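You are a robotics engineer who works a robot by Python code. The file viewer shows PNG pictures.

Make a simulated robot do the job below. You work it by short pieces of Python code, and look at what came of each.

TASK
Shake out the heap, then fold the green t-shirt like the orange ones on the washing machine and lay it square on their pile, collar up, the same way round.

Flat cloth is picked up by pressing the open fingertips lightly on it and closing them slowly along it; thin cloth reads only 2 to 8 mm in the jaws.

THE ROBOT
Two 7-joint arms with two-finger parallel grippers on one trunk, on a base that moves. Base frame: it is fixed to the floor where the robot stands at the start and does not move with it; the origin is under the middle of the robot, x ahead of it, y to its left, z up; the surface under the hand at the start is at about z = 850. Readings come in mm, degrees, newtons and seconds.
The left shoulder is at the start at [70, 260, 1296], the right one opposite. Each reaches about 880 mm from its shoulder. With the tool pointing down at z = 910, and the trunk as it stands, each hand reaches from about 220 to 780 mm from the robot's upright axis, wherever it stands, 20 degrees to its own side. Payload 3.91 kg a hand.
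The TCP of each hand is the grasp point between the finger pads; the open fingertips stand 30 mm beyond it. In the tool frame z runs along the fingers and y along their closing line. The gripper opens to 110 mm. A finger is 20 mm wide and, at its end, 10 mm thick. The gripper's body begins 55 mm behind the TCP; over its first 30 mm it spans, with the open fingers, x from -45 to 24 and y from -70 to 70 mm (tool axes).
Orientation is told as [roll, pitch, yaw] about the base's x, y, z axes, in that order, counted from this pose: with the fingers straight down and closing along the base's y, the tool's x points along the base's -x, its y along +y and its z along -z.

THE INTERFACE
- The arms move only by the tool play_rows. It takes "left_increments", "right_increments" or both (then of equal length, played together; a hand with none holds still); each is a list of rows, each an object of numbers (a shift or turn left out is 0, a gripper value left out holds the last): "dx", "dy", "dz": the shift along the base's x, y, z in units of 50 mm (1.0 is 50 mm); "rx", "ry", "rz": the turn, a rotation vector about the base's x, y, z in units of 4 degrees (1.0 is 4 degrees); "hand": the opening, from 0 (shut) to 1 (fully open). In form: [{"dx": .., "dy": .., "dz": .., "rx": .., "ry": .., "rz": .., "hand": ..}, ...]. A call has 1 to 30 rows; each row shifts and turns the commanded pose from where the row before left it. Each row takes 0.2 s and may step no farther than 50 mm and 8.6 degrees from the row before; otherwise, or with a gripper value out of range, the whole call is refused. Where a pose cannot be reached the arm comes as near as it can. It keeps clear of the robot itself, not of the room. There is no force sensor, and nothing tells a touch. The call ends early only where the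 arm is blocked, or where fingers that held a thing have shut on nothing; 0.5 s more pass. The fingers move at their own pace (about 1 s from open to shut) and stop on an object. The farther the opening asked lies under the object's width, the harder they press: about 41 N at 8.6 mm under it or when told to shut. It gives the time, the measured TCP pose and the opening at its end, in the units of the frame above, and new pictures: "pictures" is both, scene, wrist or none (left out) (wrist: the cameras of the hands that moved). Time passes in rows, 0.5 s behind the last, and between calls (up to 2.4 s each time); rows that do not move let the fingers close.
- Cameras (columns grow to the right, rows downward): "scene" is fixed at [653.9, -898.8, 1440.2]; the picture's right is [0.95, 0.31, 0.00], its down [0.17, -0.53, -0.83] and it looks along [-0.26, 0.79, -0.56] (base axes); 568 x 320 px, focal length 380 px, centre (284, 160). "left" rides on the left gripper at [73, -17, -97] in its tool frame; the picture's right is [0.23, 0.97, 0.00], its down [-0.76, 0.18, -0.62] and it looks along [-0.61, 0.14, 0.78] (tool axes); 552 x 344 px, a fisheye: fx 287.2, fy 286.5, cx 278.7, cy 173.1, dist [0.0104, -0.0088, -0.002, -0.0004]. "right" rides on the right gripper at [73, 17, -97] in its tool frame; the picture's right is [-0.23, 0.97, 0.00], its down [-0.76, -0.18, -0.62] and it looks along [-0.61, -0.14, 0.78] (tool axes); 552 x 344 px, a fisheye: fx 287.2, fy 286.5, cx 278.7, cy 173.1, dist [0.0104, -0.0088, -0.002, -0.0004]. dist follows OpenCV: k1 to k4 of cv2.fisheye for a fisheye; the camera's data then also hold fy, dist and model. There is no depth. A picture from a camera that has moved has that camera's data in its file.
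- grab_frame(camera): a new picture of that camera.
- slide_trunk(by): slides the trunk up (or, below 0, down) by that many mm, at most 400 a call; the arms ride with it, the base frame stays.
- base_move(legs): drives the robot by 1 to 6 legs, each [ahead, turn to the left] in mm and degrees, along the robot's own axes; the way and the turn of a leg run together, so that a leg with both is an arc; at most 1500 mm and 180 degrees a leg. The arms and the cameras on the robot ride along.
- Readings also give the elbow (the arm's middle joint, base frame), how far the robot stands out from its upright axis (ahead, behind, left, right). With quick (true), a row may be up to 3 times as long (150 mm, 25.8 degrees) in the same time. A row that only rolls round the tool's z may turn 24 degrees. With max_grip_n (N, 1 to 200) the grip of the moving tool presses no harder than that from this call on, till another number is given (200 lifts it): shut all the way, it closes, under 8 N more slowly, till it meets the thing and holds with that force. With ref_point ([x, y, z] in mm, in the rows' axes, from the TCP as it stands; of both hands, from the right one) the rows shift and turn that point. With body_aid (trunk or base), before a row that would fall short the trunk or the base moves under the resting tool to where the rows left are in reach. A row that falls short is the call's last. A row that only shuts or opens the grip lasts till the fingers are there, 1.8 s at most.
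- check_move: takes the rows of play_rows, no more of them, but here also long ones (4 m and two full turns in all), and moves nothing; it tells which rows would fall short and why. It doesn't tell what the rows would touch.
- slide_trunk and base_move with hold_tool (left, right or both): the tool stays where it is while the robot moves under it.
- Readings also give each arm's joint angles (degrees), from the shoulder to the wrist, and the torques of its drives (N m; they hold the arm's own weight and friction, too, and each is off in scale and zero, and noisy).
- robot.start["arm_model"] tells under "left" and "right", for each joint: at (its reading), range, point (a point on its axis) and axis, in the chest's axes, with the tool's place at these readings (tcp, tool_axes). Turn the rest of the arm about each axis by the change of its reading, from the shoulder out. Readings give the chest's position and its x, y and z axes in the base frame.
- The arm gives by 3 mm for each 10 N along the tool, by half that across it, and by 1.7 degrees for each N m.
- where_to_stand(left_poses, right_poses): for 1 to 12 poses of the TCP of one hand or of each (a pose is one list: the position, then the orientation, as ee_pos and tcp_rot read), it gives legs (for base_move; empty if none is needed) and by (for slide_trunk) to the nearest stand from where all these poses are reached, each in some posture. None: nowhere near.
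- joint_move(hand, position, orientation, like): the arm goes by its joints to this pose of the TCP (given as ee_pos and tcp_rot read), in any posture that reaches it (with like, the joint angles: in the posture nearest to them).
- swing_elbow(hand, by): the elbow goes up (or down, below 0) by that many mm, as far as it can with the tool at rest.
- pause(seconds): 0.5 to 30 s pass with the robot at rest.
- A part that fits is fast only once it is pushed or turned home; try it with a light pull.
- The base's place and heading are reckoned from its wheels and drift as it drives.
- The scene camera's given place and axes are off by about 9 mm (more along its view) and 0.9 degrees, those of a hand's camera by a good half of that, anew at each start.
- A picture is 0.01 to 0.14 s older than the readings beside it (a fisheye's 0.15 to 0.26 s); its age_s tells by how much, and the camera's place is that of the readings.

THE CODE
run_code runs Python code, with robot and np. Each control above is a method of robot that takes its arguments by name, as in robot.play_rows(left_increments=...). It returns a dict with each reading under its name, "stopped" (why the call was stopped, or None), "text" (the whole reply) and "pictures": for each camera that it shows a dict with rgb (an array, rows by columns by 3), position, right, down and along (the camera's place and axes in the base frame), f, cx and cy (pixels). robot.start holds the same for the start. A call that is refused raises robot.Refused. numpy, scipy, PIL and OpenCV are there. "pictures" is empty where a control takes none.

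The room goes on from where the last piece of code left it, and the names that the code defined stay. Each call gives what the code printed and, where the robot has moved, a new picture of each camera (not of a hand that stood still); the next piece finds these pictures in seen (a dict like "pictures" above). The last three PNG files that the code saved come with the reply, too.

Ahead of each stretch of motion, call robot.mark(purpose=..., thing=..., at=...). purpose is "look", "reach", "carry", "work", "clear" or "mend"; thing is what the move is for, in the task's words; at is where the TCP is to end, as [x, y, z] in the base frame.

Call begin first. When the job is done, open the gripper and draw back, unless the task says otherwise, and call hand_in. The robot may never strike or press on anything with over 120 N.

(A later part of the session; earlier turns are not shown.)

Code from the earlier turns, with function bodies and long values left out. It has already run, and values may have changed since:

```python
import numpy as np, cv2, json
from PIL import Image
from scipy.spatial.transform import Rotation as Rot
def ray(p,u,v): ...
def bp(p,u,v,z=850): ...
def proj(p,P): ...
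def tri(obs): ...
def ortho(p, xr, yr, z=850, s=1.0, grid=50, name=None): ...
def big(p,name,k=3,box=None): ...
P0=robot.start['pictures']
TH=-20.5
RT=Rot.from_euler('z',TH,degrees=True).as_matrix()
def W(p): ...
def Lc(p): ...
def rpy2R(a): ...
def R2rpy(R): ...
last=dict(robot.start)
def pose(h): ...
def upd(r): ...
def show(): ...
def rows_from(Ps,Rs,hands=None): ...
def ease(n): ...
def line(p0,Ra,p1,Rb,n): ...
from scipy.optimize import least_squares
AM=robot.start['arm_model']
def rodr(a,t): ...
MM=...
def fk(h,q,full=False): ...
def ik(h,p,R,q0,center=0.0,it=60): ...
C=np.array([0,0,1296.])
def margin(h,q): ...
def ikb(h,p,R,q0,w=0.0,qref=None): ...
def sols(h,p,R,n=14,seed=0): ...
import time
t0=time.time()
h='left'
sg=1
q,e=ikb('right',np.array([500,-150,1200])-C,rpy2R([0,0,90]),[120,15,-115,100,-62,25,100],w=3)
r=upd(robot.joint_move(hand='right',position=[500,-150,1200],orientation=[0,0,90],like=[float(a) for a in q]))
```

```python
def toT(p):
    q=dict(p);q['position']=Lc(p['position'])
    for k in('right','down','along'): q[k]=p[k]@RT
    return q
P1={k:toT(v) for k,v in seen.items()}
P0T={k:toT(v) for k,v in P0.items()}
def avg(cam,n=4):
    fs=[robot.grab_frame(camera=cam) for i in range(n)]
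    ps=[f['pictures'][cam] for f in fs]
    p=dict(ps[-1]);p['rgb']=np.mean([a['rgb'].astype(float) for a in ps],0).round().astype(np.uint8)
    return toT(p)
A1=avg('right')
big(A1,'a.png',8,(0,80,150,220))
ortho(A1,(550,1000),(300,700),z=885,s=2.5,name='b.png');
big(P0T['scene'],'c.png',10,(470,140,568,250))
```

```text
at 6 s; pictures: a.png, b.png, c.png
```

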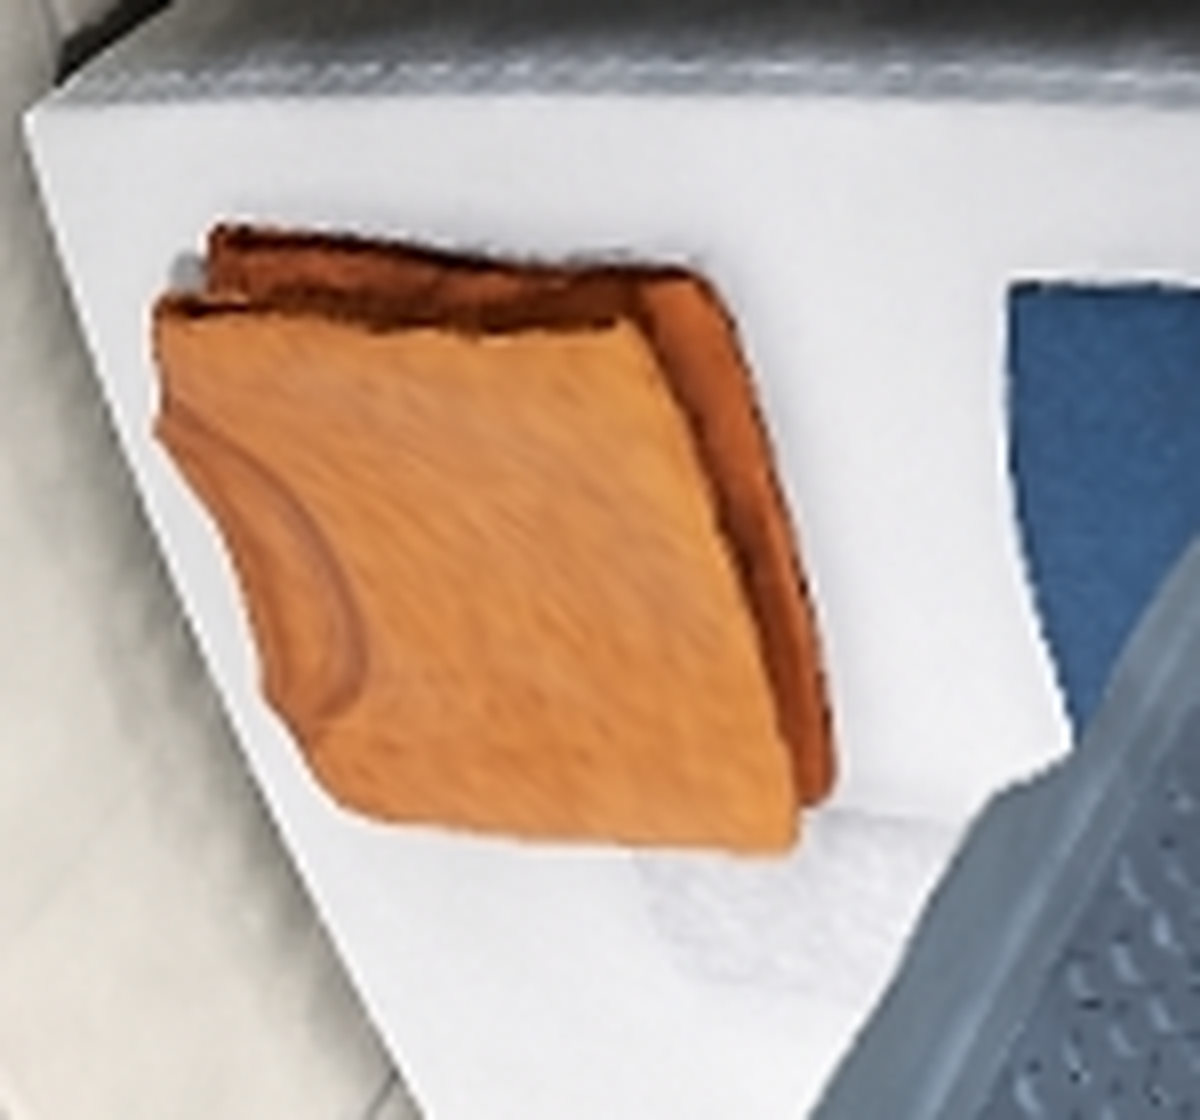

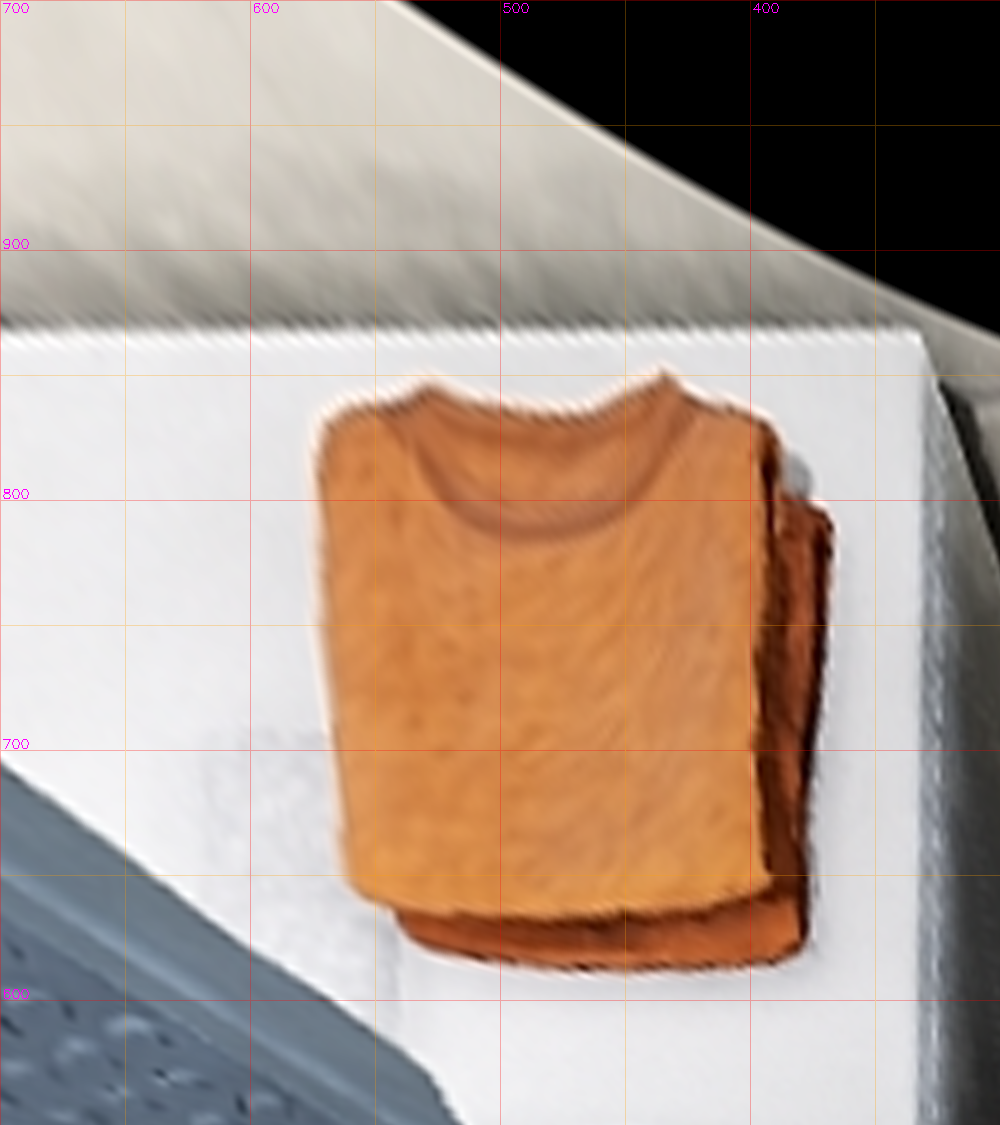

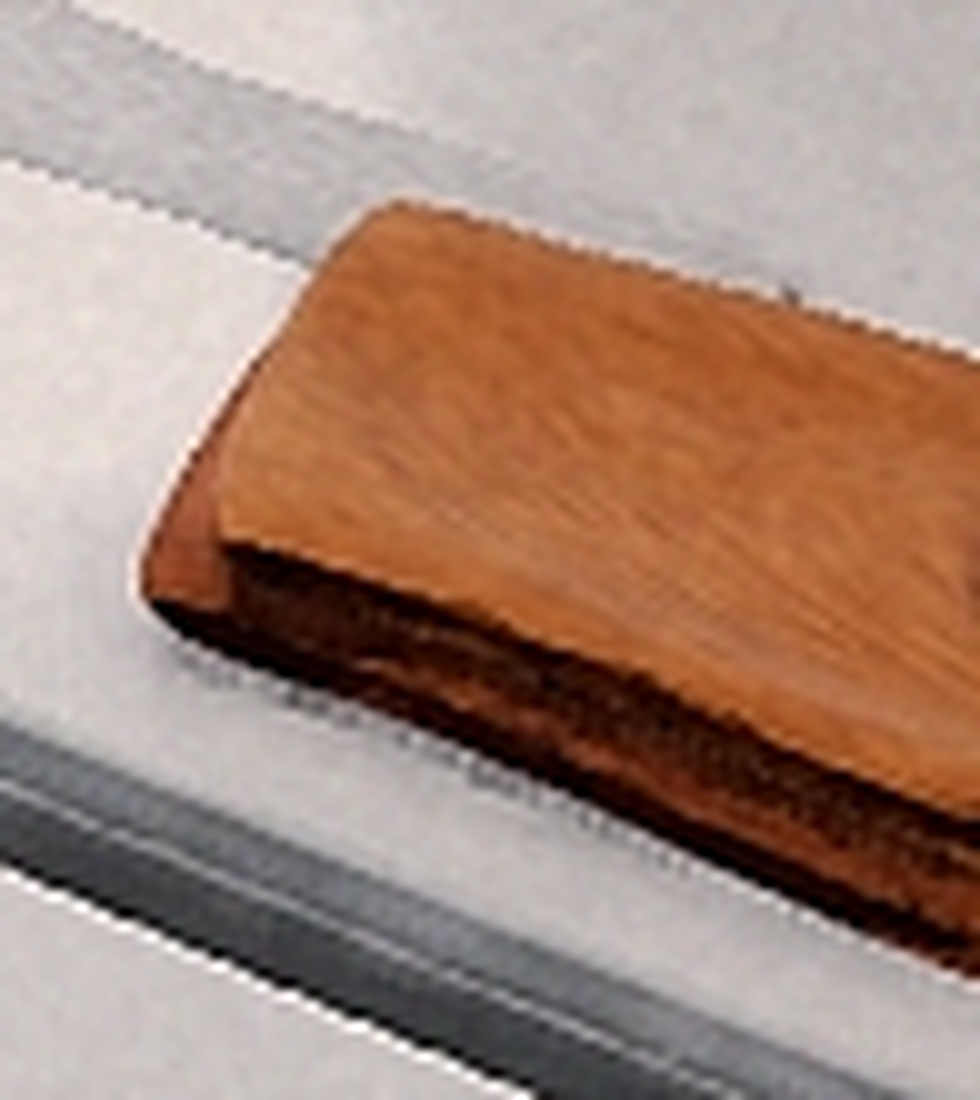

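```python
tgt=W([-8,0,0]);x,y,hd=last['robot x, y, heading']
d=tgt[:2]-[x,y];a=np.degrees(np.arctan2(d[1],d[0]))
robot.mark(purpose='reach',thing='the heap (green t-shirt)',at=[float(v) for v in W([492,-150,1200])])
r=upd(robot.base_move(legs=[[0,float(a-hd)],[float(np.linalg.norm(d)),0],[0,float(TH-a)]]))
show();print(r['text'])
```

```text
left T [ 454.2   19.6 1192. ] rpyT [0.1 0.  1.9] gap 110.2 q [136.4, -4.5, -123.4, 102.0, -43.8, 38.1, -161.5] elbT [ 332.  225. 1556.]
right T [ 502.5 -125.9 1199.9] rpyT [ 0.1 -0.1 91.8] gap 110.2 q [130.0, 17.7, -119.2, 105.3, -64.9, 32.7, 85.1] elbT [ 371. -328. 1521.]
base [152.9, -247.1, -18.7] chest [155.7, -247.4, 1295.8] t 12.4
clock: 12.4
left_ee_pos: [587.6, -396.3, 1192.0]
left_tcp_rot: [0.1, 0.0, -18.6]
left_finger_gap: 110.2
left_joint angles: [136.4, -4.5, -123.4, 102.0, -43.8, 38.1, -161.5]
left_joint torques: [17.77, 6.57, 6.93, -3.15, -0.27, 0.23, 0.04]
left_elbow: [545.0, -161.0, 1556.0]
right_ee_pos: [581.9, -549.5, 1199.9]
right_tcp_rot: [0.1, -0.1, 71.3]
right_finger_gap: 110.2
right_joint angles: [130.0, 17.7, -119.2, 105.3, -64.9, 32.7, 85.1]
right_joint torques: [20.03, -0.44, 6.16, -3.94, 0.02, -0.02, -0.03]
right_elbow: [388.0, -693.0, 1521.0]
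trunk travel left (down, up): [-806.0, 134.0]
robot x, y, heading: [152.9, -247.1, -18.7]
stands out: [570.0, 280.0, 320.0, 420.0]
chest position: [155.7, -247.4, 1295.8]
chest axes: [[0.9479, -0.3187, 0.0002], [0.3187, 0.9479, 0.0008], [-0.0005, -0.0007, 1.0]]
at 12 s; pictures: scene, right, left
```

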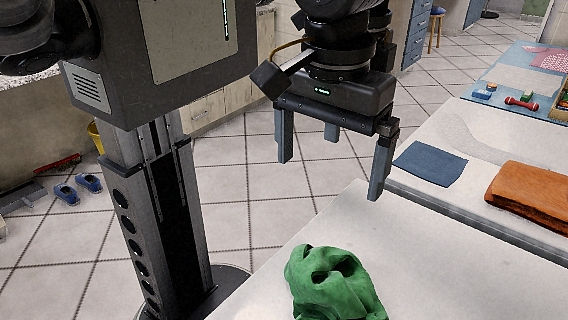

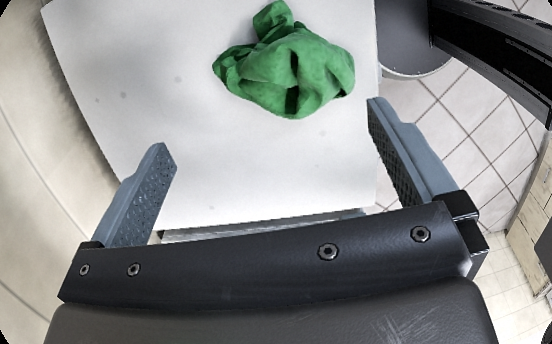

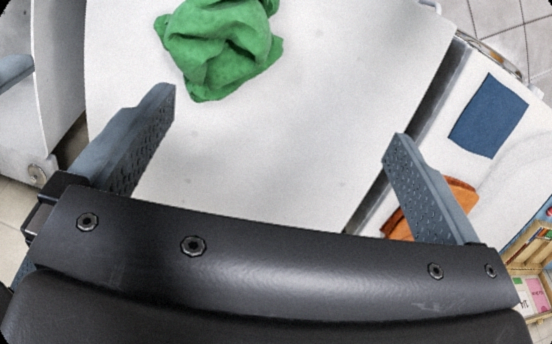

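```python
AR=avg('right');AL=avg('left');AS=avg('scene')
a=ortho(AR,(300,960),(-340,340),s=1.2);b=ortho(AL,(300,960),(-340,340),s=1.2)
Image.fromarray(np.hstack([a,b])).save('a.png')
def crop(p,box,k):
    im=Image.fromarray(p['rgb']).crop(box);return np.array(im.resize((im.width*k,im.height*k),Image.LANCZOS))
Image.fromarray(np.hstack([crop(AR,(200,0,370,130),5),crop(AL,(135,0,305,130),5)])).save('b.png')
Image.fromarray(np.hstack([crop(P0T['right'],(230,70,400,200),5),crop(AS,(250,190,420,320),5)])).save('c.png')
```

```text
at 12 s; pictures: a.png, b.png, c.png
```

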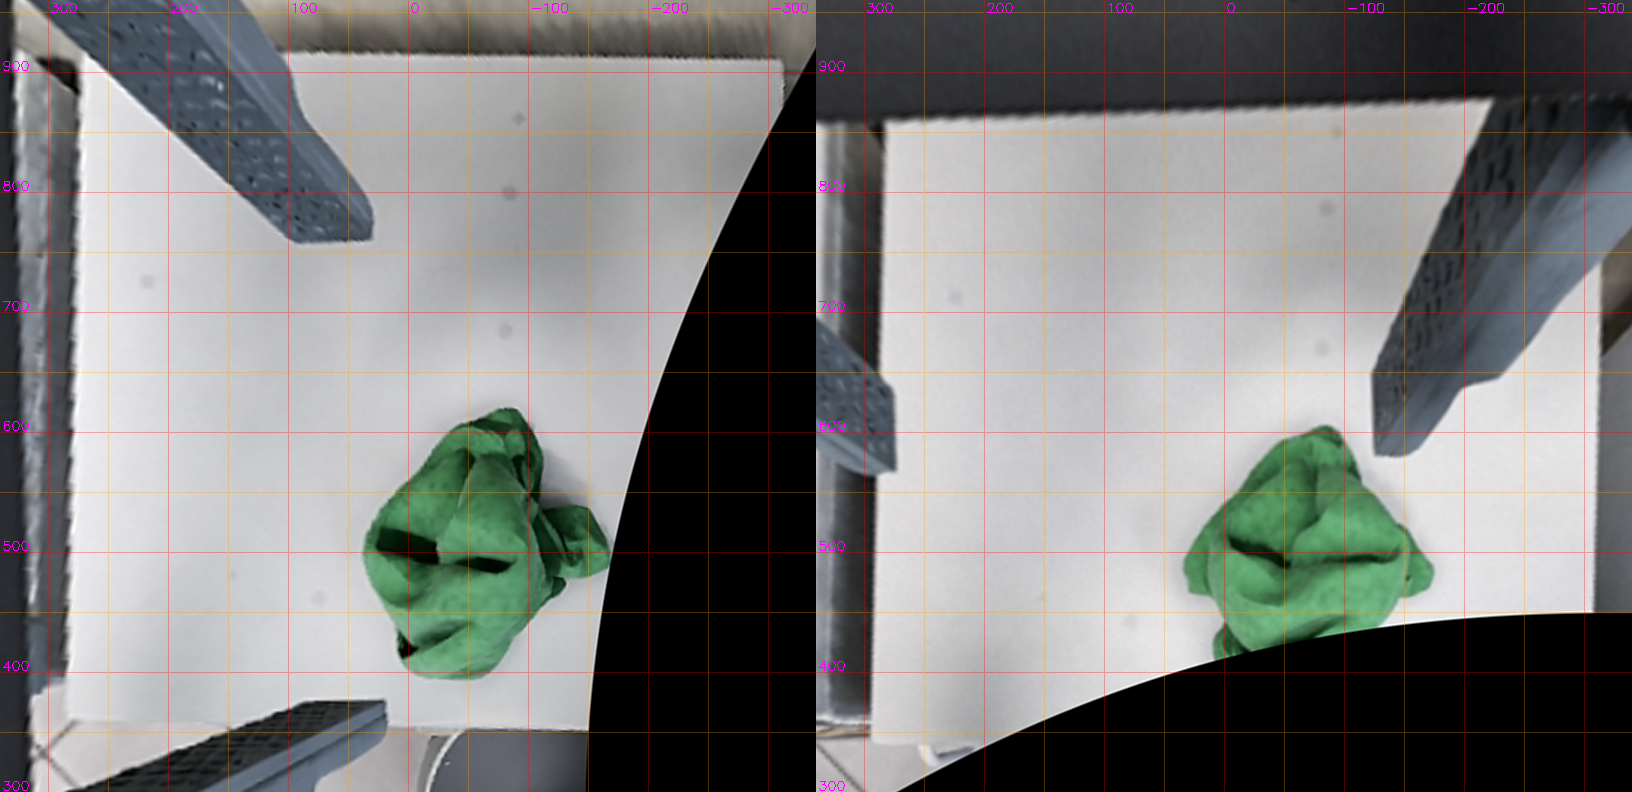

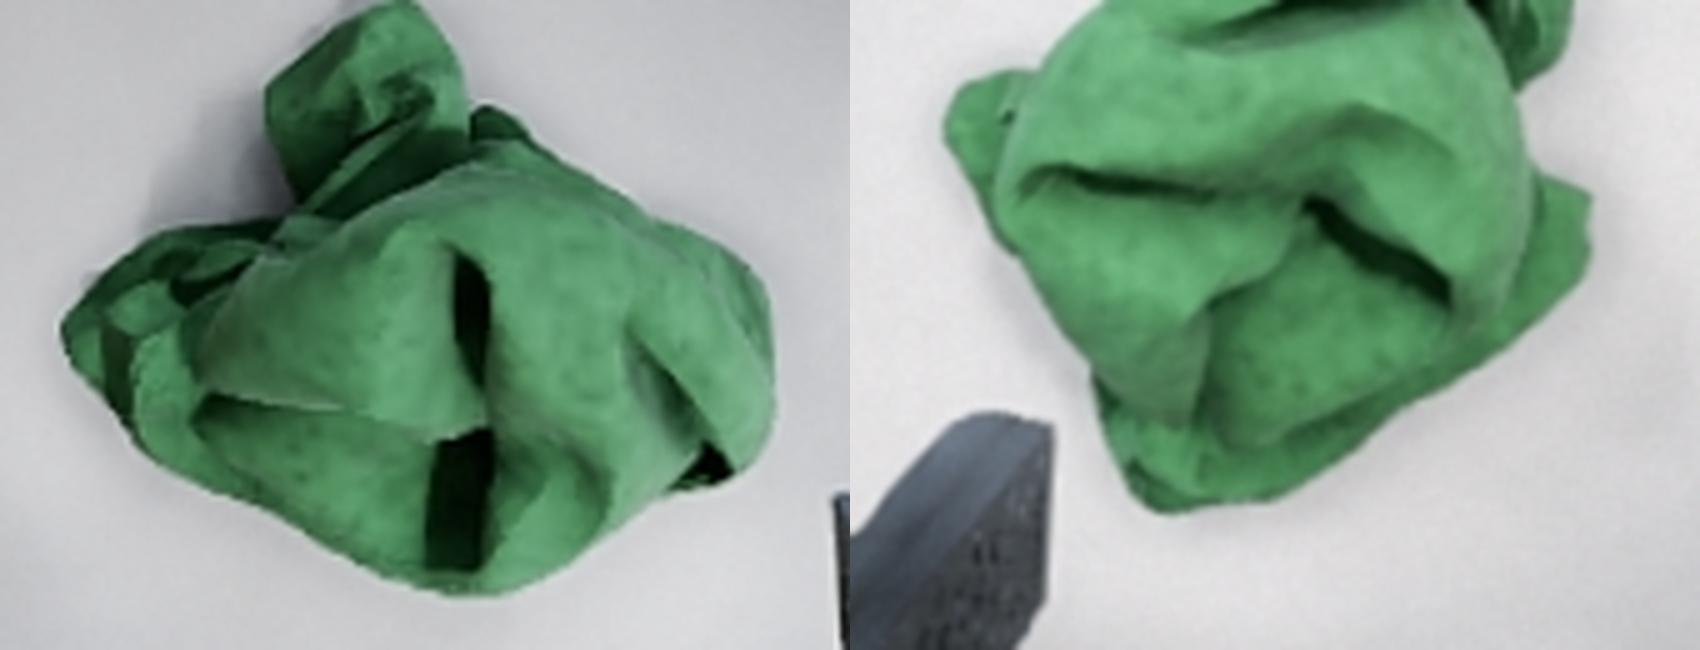

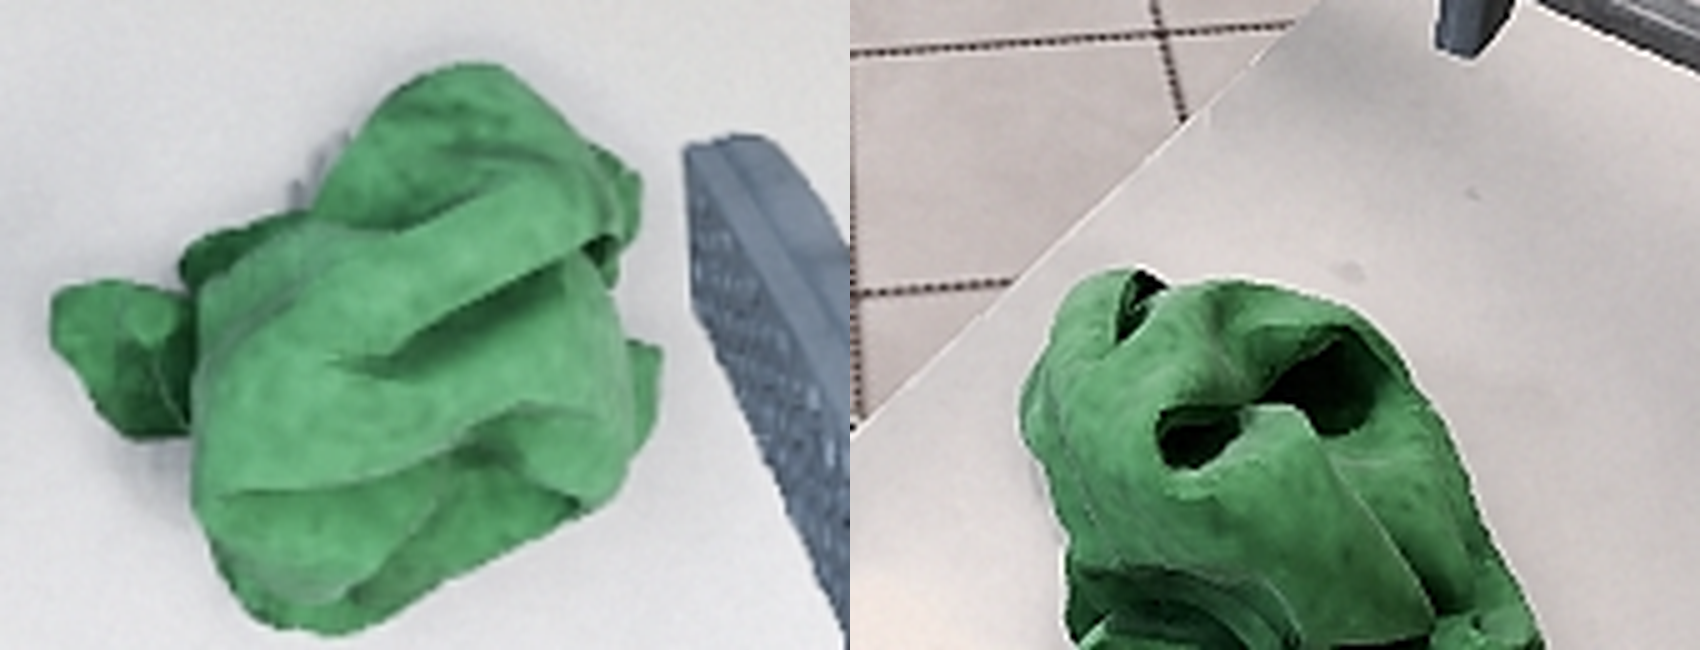

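```python
def tile(p,u,v,r=12,k=8,label=''):
    M=np.array([[1/k,0,u-r+0.5/k],[0,1/k,v-r+0.5/k]])
    im=cv2.warpAffine(p['rgb'],M,(2*r*k,2*r*k),flags=cv2.INTER_CUBIC|cv2.WARP_INVERSE_MAP)
    g=im.astype(float);lo,hi=np.percentile(g,0.5),np.percentile(g,99.5)
    im=np.clip((g-lo)/(hi-lo+1)*255,0,255).astype(np.uint8).copy()
    c=r*k
    for d in(-1,1):
        cv2.line(im,(c+d*5,c),(c+d*14,c),(255,0,0),1);cv2.line(im,(c,c+d*5),(c,c+d*14),(255,0,0),1)
    cv2.putText(im,label,(2,12),0,0.42,(255,0,255),1);cv2.putText(im,f'{u:.1f},{v:.1f}',(2,2*c-4),0,0.42,(255,0,255),1)
    return im
def sheet(ts,name,n=8):
    ts=list(ts)
    while len(ts)%n: ts.append(np.zeros_like(ts[0]))
    Image.fromarray(np.vstack([np.hstack(ts[i:i+n]) for i in range(0,len(ts),n)])).save(name)
V=dict(S=AS,R0=P0T['right'],L0=P0T['left'],R1=A1,R2=AR,L2=AL)
spots=dict(s1=(719,220),s2=(452,76),s3=(792,-84),s4=(678,-81),s5=(855,-92),s6=(472,146))
def spot(p,u,v,r=8):
    g=p['rgb'].astype(np.float32).mean(2);d=cv2.GaussianBlur(g,(0,0),5)-cv2.GaussianBlur(g,(0,0),1.3)
    u0,v0=int(round(u)),int(round(v))
    if not(r<u0<g.shape[1]-r and r<v0<g.shape[0]-r): return None
    w=d[v0-r:v0+r+1,u0-r:u0+r+1];j,i=np.unravel_index(w.argmax(),w.shape)
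    ww=np.clip(w-0.5*w.max(),0,None);yy,xx=np.mgrid[:w.shape[0],:w.shape[1]];ww*=((yy-j)**2+(xx-i)**2<20)
    return u0-r+(ww*xx).sum()/ww.sum(),v0-r+(ww*yy).sum()/ww.sum()
ts=[];cand={}
for vn,p in V.items():
    for sn,xy in spots.items():
        u,v=proj(p,[*xy,850])
        if u<0: continue
        s_=spot(p,u,v)
        if s_: cand[vn,sn]=s_;ts.append(tile(p,*s_,label=vn+' '+sn))
sheet(ts,'a.png')
def fingers(p,name):
    Image.fromarray(np.hstack([crop(p,b,10) for b in name])).save('tmp.png')
Image.fromarray(np.vstack([np.hstack([crop(AR,(130,130,200,190),10),crop(AR,(350,85,420,145),10)]),np.hstack([crop(AL,(130,70,200,130),10),crop(AL,(365,120,435,180),10)])])).save('b.png')
```

```text
at 12 s; pictures: a.png, b.png
```

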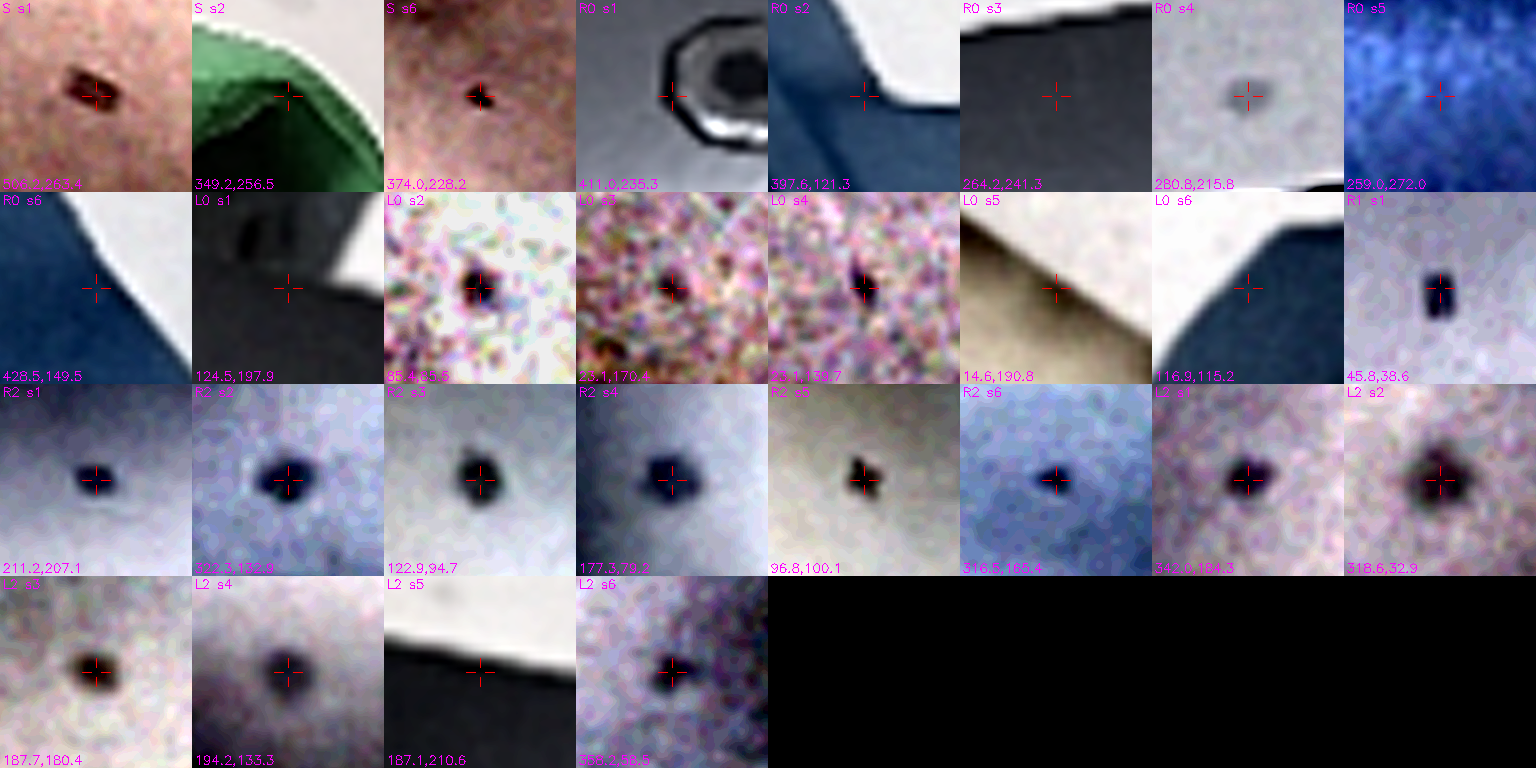

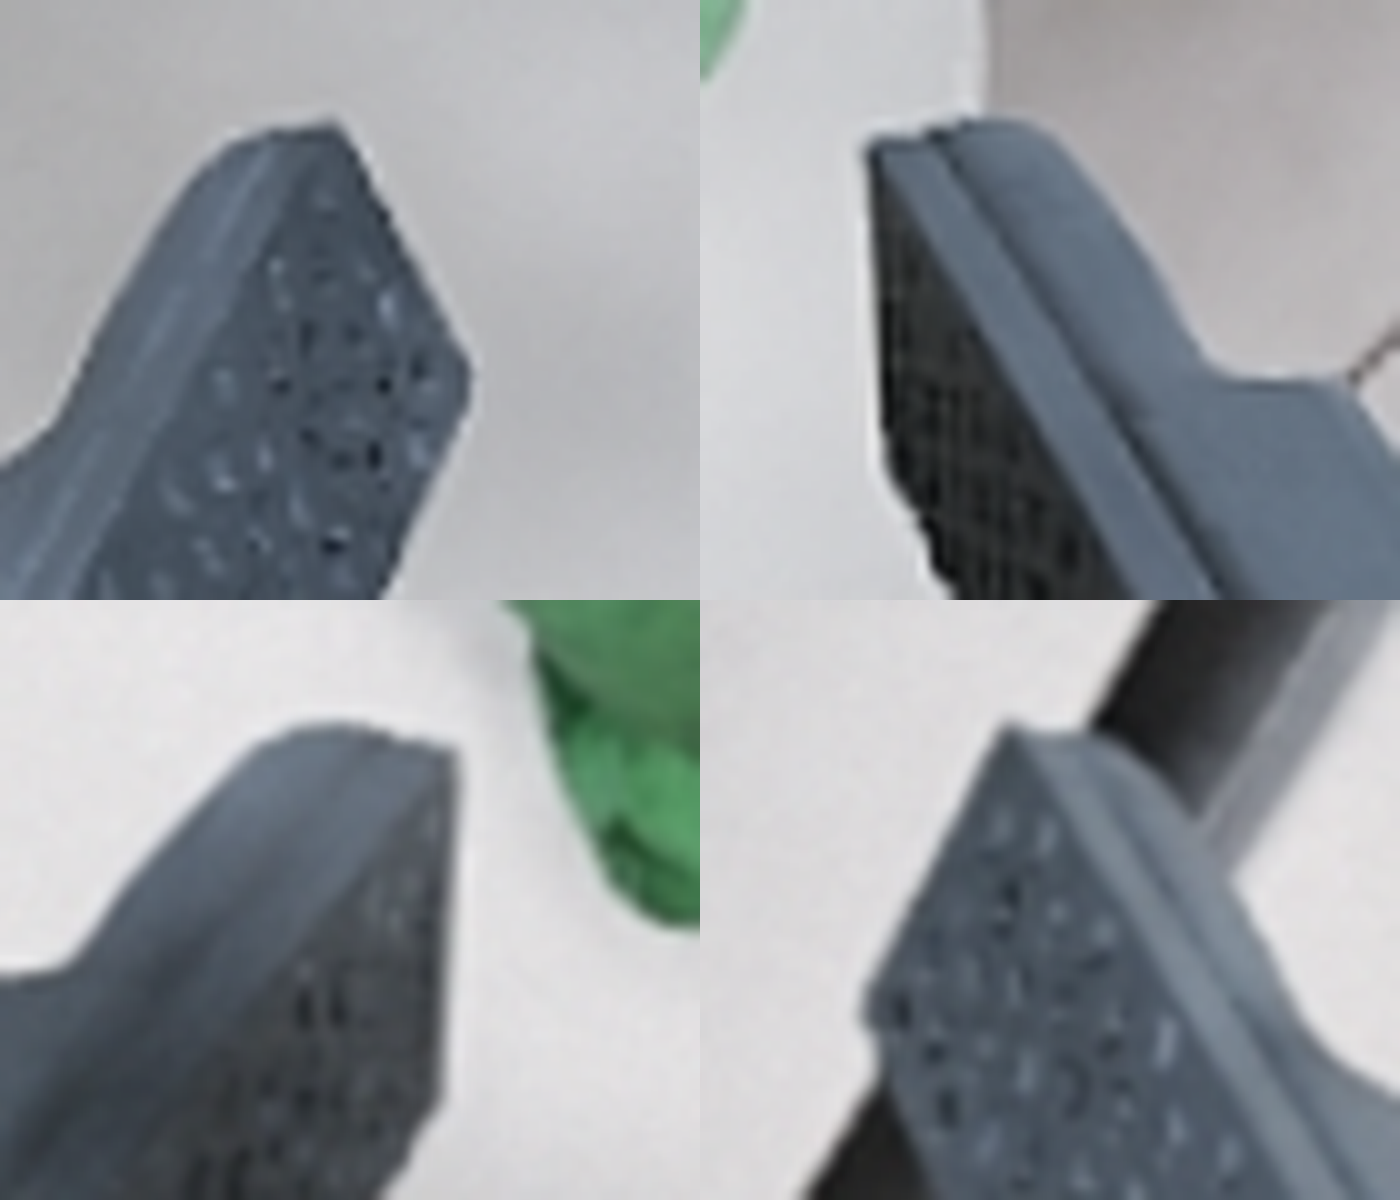

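```python
good=[('S','s1'),('S','s6'),('R0','s4'),('L0','s2'),('L0','s4'),('R1','s1')]+[('R2',f's{i}') for i in range(1,7)]+[('L2',f's{i}') for i in(1,2,3,4,6)]
OBS={k:cand[k] for k in good}
def bluequad(p,guess):
    rgb=p['rgb'].astype(float);out=[]
    g=rgb[...,0].astype(np.float32)
    for u,v in guess:
        c=cv2.cornerSubPix(g,np.array([[[u,v]]],np.float32),(4,4),(-1,-1),(3,40,0.01))[0,0];out.append(c)
    return out
G={'S':dict(b1=(448,187),b2=(390,163),b3=(416,140),b4=(468,160)),
 'L0':dict(b1=(208.3,191),b2=(250,140),b3=(315,179),b4=(269,221)),
 'R0':dict(b1=(492,189),b2=(528,133),b4=(527,195)),
 'R1':dict(b1=(125.5,115.5),b2=(202,125),b3=(202,188)),
 'L2':dict(b1=(447,139),b2=(489,72),b3=(529,104),b4=(492,158))}
ts=[]
for vn,d in G.items():
    for (bn,g),c in zip(d.items(),bluequad(V[vn],list(d.values()))):
        OBS[vn,bn]=tuple(c);ts.append(tile(V[vn],*c,label=vn+' '+bn))
sheet(ts,'a.png')
Image.fromarray(crop(AS,(260,110,410,215),10)).save('b.png')
```

```text
at 12 s; pictures: a.png, b.png
```

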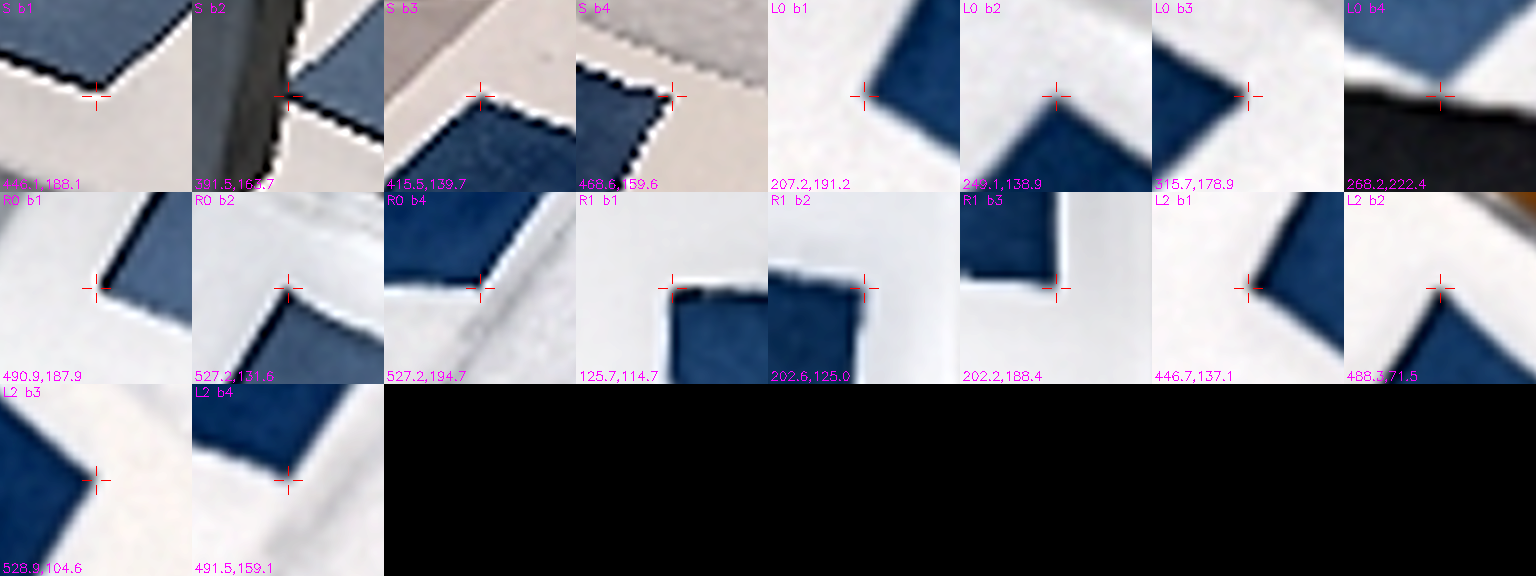

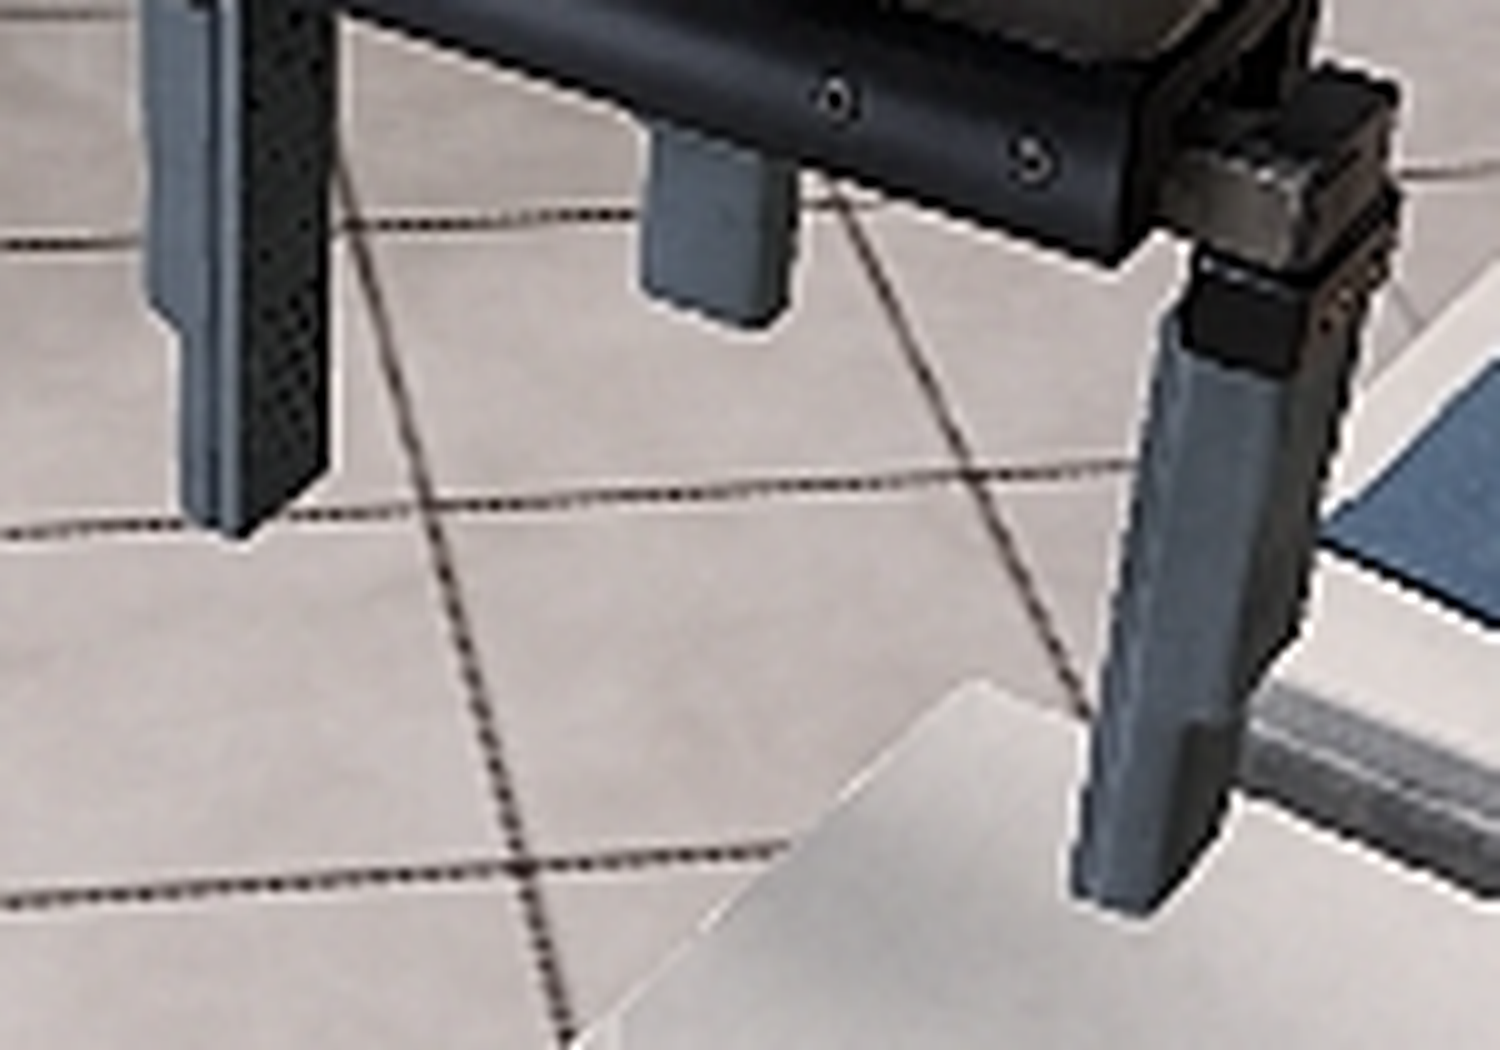

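```python
def poseT(h):
    p,R=pose(h);return Lc(p),RT.T@R
def corr(p,c):
    q=dict(p);B=np.array([p['right'],p['down'],p['along']]).T
    B=Rot.from_matrix(B).as_matrix()
    q['position']=p['position']+B@c[:3];B2=B@Rot.from_rotvec(np.radians(c[3:6])).as_matrix()
    q['right'],q['down'],q['along']=B2.T;return q
def shift(p,o):
    q=dict(p);Rz=Rot.from_euler('z',o[2],degrees=True).as_matrix()
    q['position']=Rz@p['position']+[o[0],o[1],0]
    for k in('right','down','along'):q[k]=Rz@p[k]
    return q
pr,Rr_=poseT('right');pl,Rl_=poseT('left')
KN=[('R2',pr+Rr_@[10,-55.1,30],(163.0,141.5),.8),('R2',pr+Rr_@[-10,-55.1,30],(177,167.3),.8),('R2',pr+Rr_@[10,55.1,30],(366.1,98.7),.8),('R2',pr+Rr_@[-10,55.1,30],(368,131.5),1.2),
('L2',pl+Rl_@[10,-55.1,30],(175.5,84.5),.8),('L2',pl+Rl_@[-10,-55.1,30],(173.8,119.8),1.2),('L2',pl+Rl_@[10,55.1,30],(395.3,131.5),.8),('L2',pl+Rl_@[-10,55.1,30],(380.5,161.3),.8),
('S',pr+Rr_@[10,55.1,30],(283.7,163.5),.8),('S',pr+Rr_@[-10,55.1,30],(292.5,156.3),.8),('S',pr+Rr_@[10,-55.1,30],(366.5,199),.8),('S',pl+Rl_@[10,-64,30],(323.8,138.5),1),('S',pl+Rl_@[-10,-64,30],(335,142.5),1)]
OBS.pop(('L0','b4'),None)
names=sorted({k[1] for k in OBS})
x0p=[]
for n in names:
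    vn=[k[0] for k in OBS if k[1]==n][-1];x0p+=list(bp(V[vn],*OBS[vn,n],850)[:2])
def views(x):
    out={}
    for vn,p in V.items():
        c={'S':x[0:6],'R':x[6:12],'L':x[12:18]}[vn[0]];q=corr(p,c)
        if vn in('S','R0','L0','R1'): q=shift(q,x[18:21])
        out[vn]=q
    return out
def res(x,verbose=False):
    Q=views(x);r=[]
    for (vn,n),uv in OBS.items():
        i=names.index(n);P=np.r_[x[23+2*i:25+2*i],x[21] if n[0]=='s' else x[22]]
        e=proj(Q[vn],P)-uv;r+=list(e/(0.4 if n[0]=='s' else 0.7))
        if verbose:print(vn,n,e.round(1),end='; ')
    for vn,P,uv,sg in KN:
        e=proj(Q[vn],P)-uv;r+=list(e/sg)
        if verbose:print(vn,e.round(1),end='; ')
    r+=list(x[0:3]/7)+list(x[3:6]/.6)+list(x[6:9]/3.5)+list(x[9:12]/.35)+list(x[12:15]/3.5)+list(x[15:18]/.35)+list(x[18:20]/10)+[x[20]/1.5]
    return np.array(r)
so=least_squares(res,np.r_[np.zeros(21),850,852,x0p],loss='soft_l1');X=so.x
res(X,True);print();np.set_printoptions(precision=2)
print('S',X[:6],'\nR',X[6:12],'\nL',X[12:18],'\nodo',X[18:21],'z',X[21:23])
sd=np.sqrt(np.diag(np.linalg.inv(so.jac.T@so.jac)));print(sd[:23])
print(dict(zip(names,X[23:].reshape(-1,2).round(1).tolist())))
np.set_printoptions(precision=1)
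```

```text
S s1 [-0.2 -0.1]; S s6 [-0.1  0.4]; R0 s4 [0.1 0.2]; L0 s2 [-0.1 -0. ]; L0 s4 [-0.  -0.3]; R1 s1 [-0.2  0.2]; R2 s1 [-0.2 -0.1]; R2 s2 [0.  0.1]; R2 s3 [ 0.  -0.4]; R2 s4 [ 0.2 -0.3]; R2 s5 [-0. -0.]; R2 s6 [0.1 0.1]; L2 s1 [-0.  -0.1]; L2 s2 [-0.1  0. ]; L2 s3 [0.4 0.2]; L2 s4 [0.2 0.4]; L2 s6 [0.1 0.1]; S b1 [ 0.7 -0.4]; S b2 [-1.3 -0.4]; S b3 [0.2 0.4]; S b4 [0.7 0.1]; L0 b1 [-0.3 -0.8]; L0 b2 [-0.5  0.1]; L0 b3 [0.2 0.1]; R0 b1 [ 0.2 -0. ]; R0 b2 [-0.2  0.3]; R0 b4 [-0.2 -0.4]; R1 b1 [-0.   0.1]; R1 b2 [0.3 0.3]; R1 b3 [0.  0.1]; L2 b1 [ 0. -0.]; L2 b2 [0.1 0.4]; L2 b3 [-0.4 -0.4]; L2 b4 [ 0.2 -0.3]; R2 [-0.  -0.5]; R2 [0.4 1.3]; R2 [-0.5 -0.6]; R2 [0.1 0.3]; L2 [ 0.  -0.5]; L2 [-0.2  1.2]; L2 [ 0.2 -0.2]; L2 [-0.5  0.4]; S [-0.2  0.5]; S [0.4 0.2]; S [-0.3 -0.5]; S [-0.2 -0.5]; S [ 1.2 -0.1]; 
S [-2.69 -0.34  6.33 -0.46  0.24  0.15] 
R [ 8.66 -1.85 -2.39 -0.28 -0.02 -0.05] 
L [-4.08  3.86 10.73 -0.05  0.13  0.1 ] 
odo [-1.81 -4.04 -0.69] z [849.61 852.02]
[2.52 1.8  3.95 0.2  0.21 0.19 0.55 0.48 0.65 0.1  0.15 0.11 0.44 0.47 0.57 0.13 0.14 0.11 1.26 1.96 0.16 1.87 2.28]
{'b1': [550.2, 384.3], 'b2': [395.5, 397.0], 'b3': [404.0, 553.2], 'b4': [558.3, 544.1], 's1': [719.5, 221.3], 's2': [452.6, 77.3], 's3': [791.8, -83.6], 's4': [676.6, -80.2], 's5': [855.1, -90.5], 's6': [471.9, 149.8]}
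at 12 s; pictures: none, as the robot has not moved
```

```python
CAL=X.copy()
def cal(p,name):
    q=corr(p,{'scene':CAL[0:6],'right':CAL[6:12],'left':CAL[12:18]}[name])
    if name=='scene': q=shift(q,CAL[18:21])
    return q
def cam(name,n=3): return cal(avg(name,n),name)
Q=views(CAL)
def enh(im,g=0.6): return (255*(im/255.)**g).astype(np.uint8)
def zoom(p,box,k,g=0.7,ticks=10):
    im=enh(crop(p,box,k),g).copy()
    if ticks:
        for u in range(int(np.ceil(box[0]/ticks))*ticks,box[2],ticks):
            c=int((u-box[0]+.5)*k);cv2.line(im,(c,0),(c,6),(255,0,255),1);cv2.putText(im,str(u),(c-12,18),0,0.38,(255,0,255),1)
        for v in range(int(np.ceil(box[1]/ticks))*ticks,box[3],ticks):
            c=int((v-box[1]+.5)*k);cv2.line(im,(0,c),(6,c),(255,0,255),1);cv2.putText(im,str(v),(8,c+4),0,0.38,(255,0,255),1)
    return im
def sv(im,name): Image.fromarray(im).save(name)
cR=cam('right',8);cS=cam('scene',8)
sv(zoom(cR,(205,0,365,125),9,0.55),'a.png');sv(zoom(cS,(275,235,400,320),11,0.55),'b.png')
sv(np.hstack([ortho(Q[v],(370,640),(-200,60),z=870,s=2.1) for v in('R0','R2','L2')]),'c.png')
```

```text
at 12 s; pictures: a.png, b.png, c.png
```

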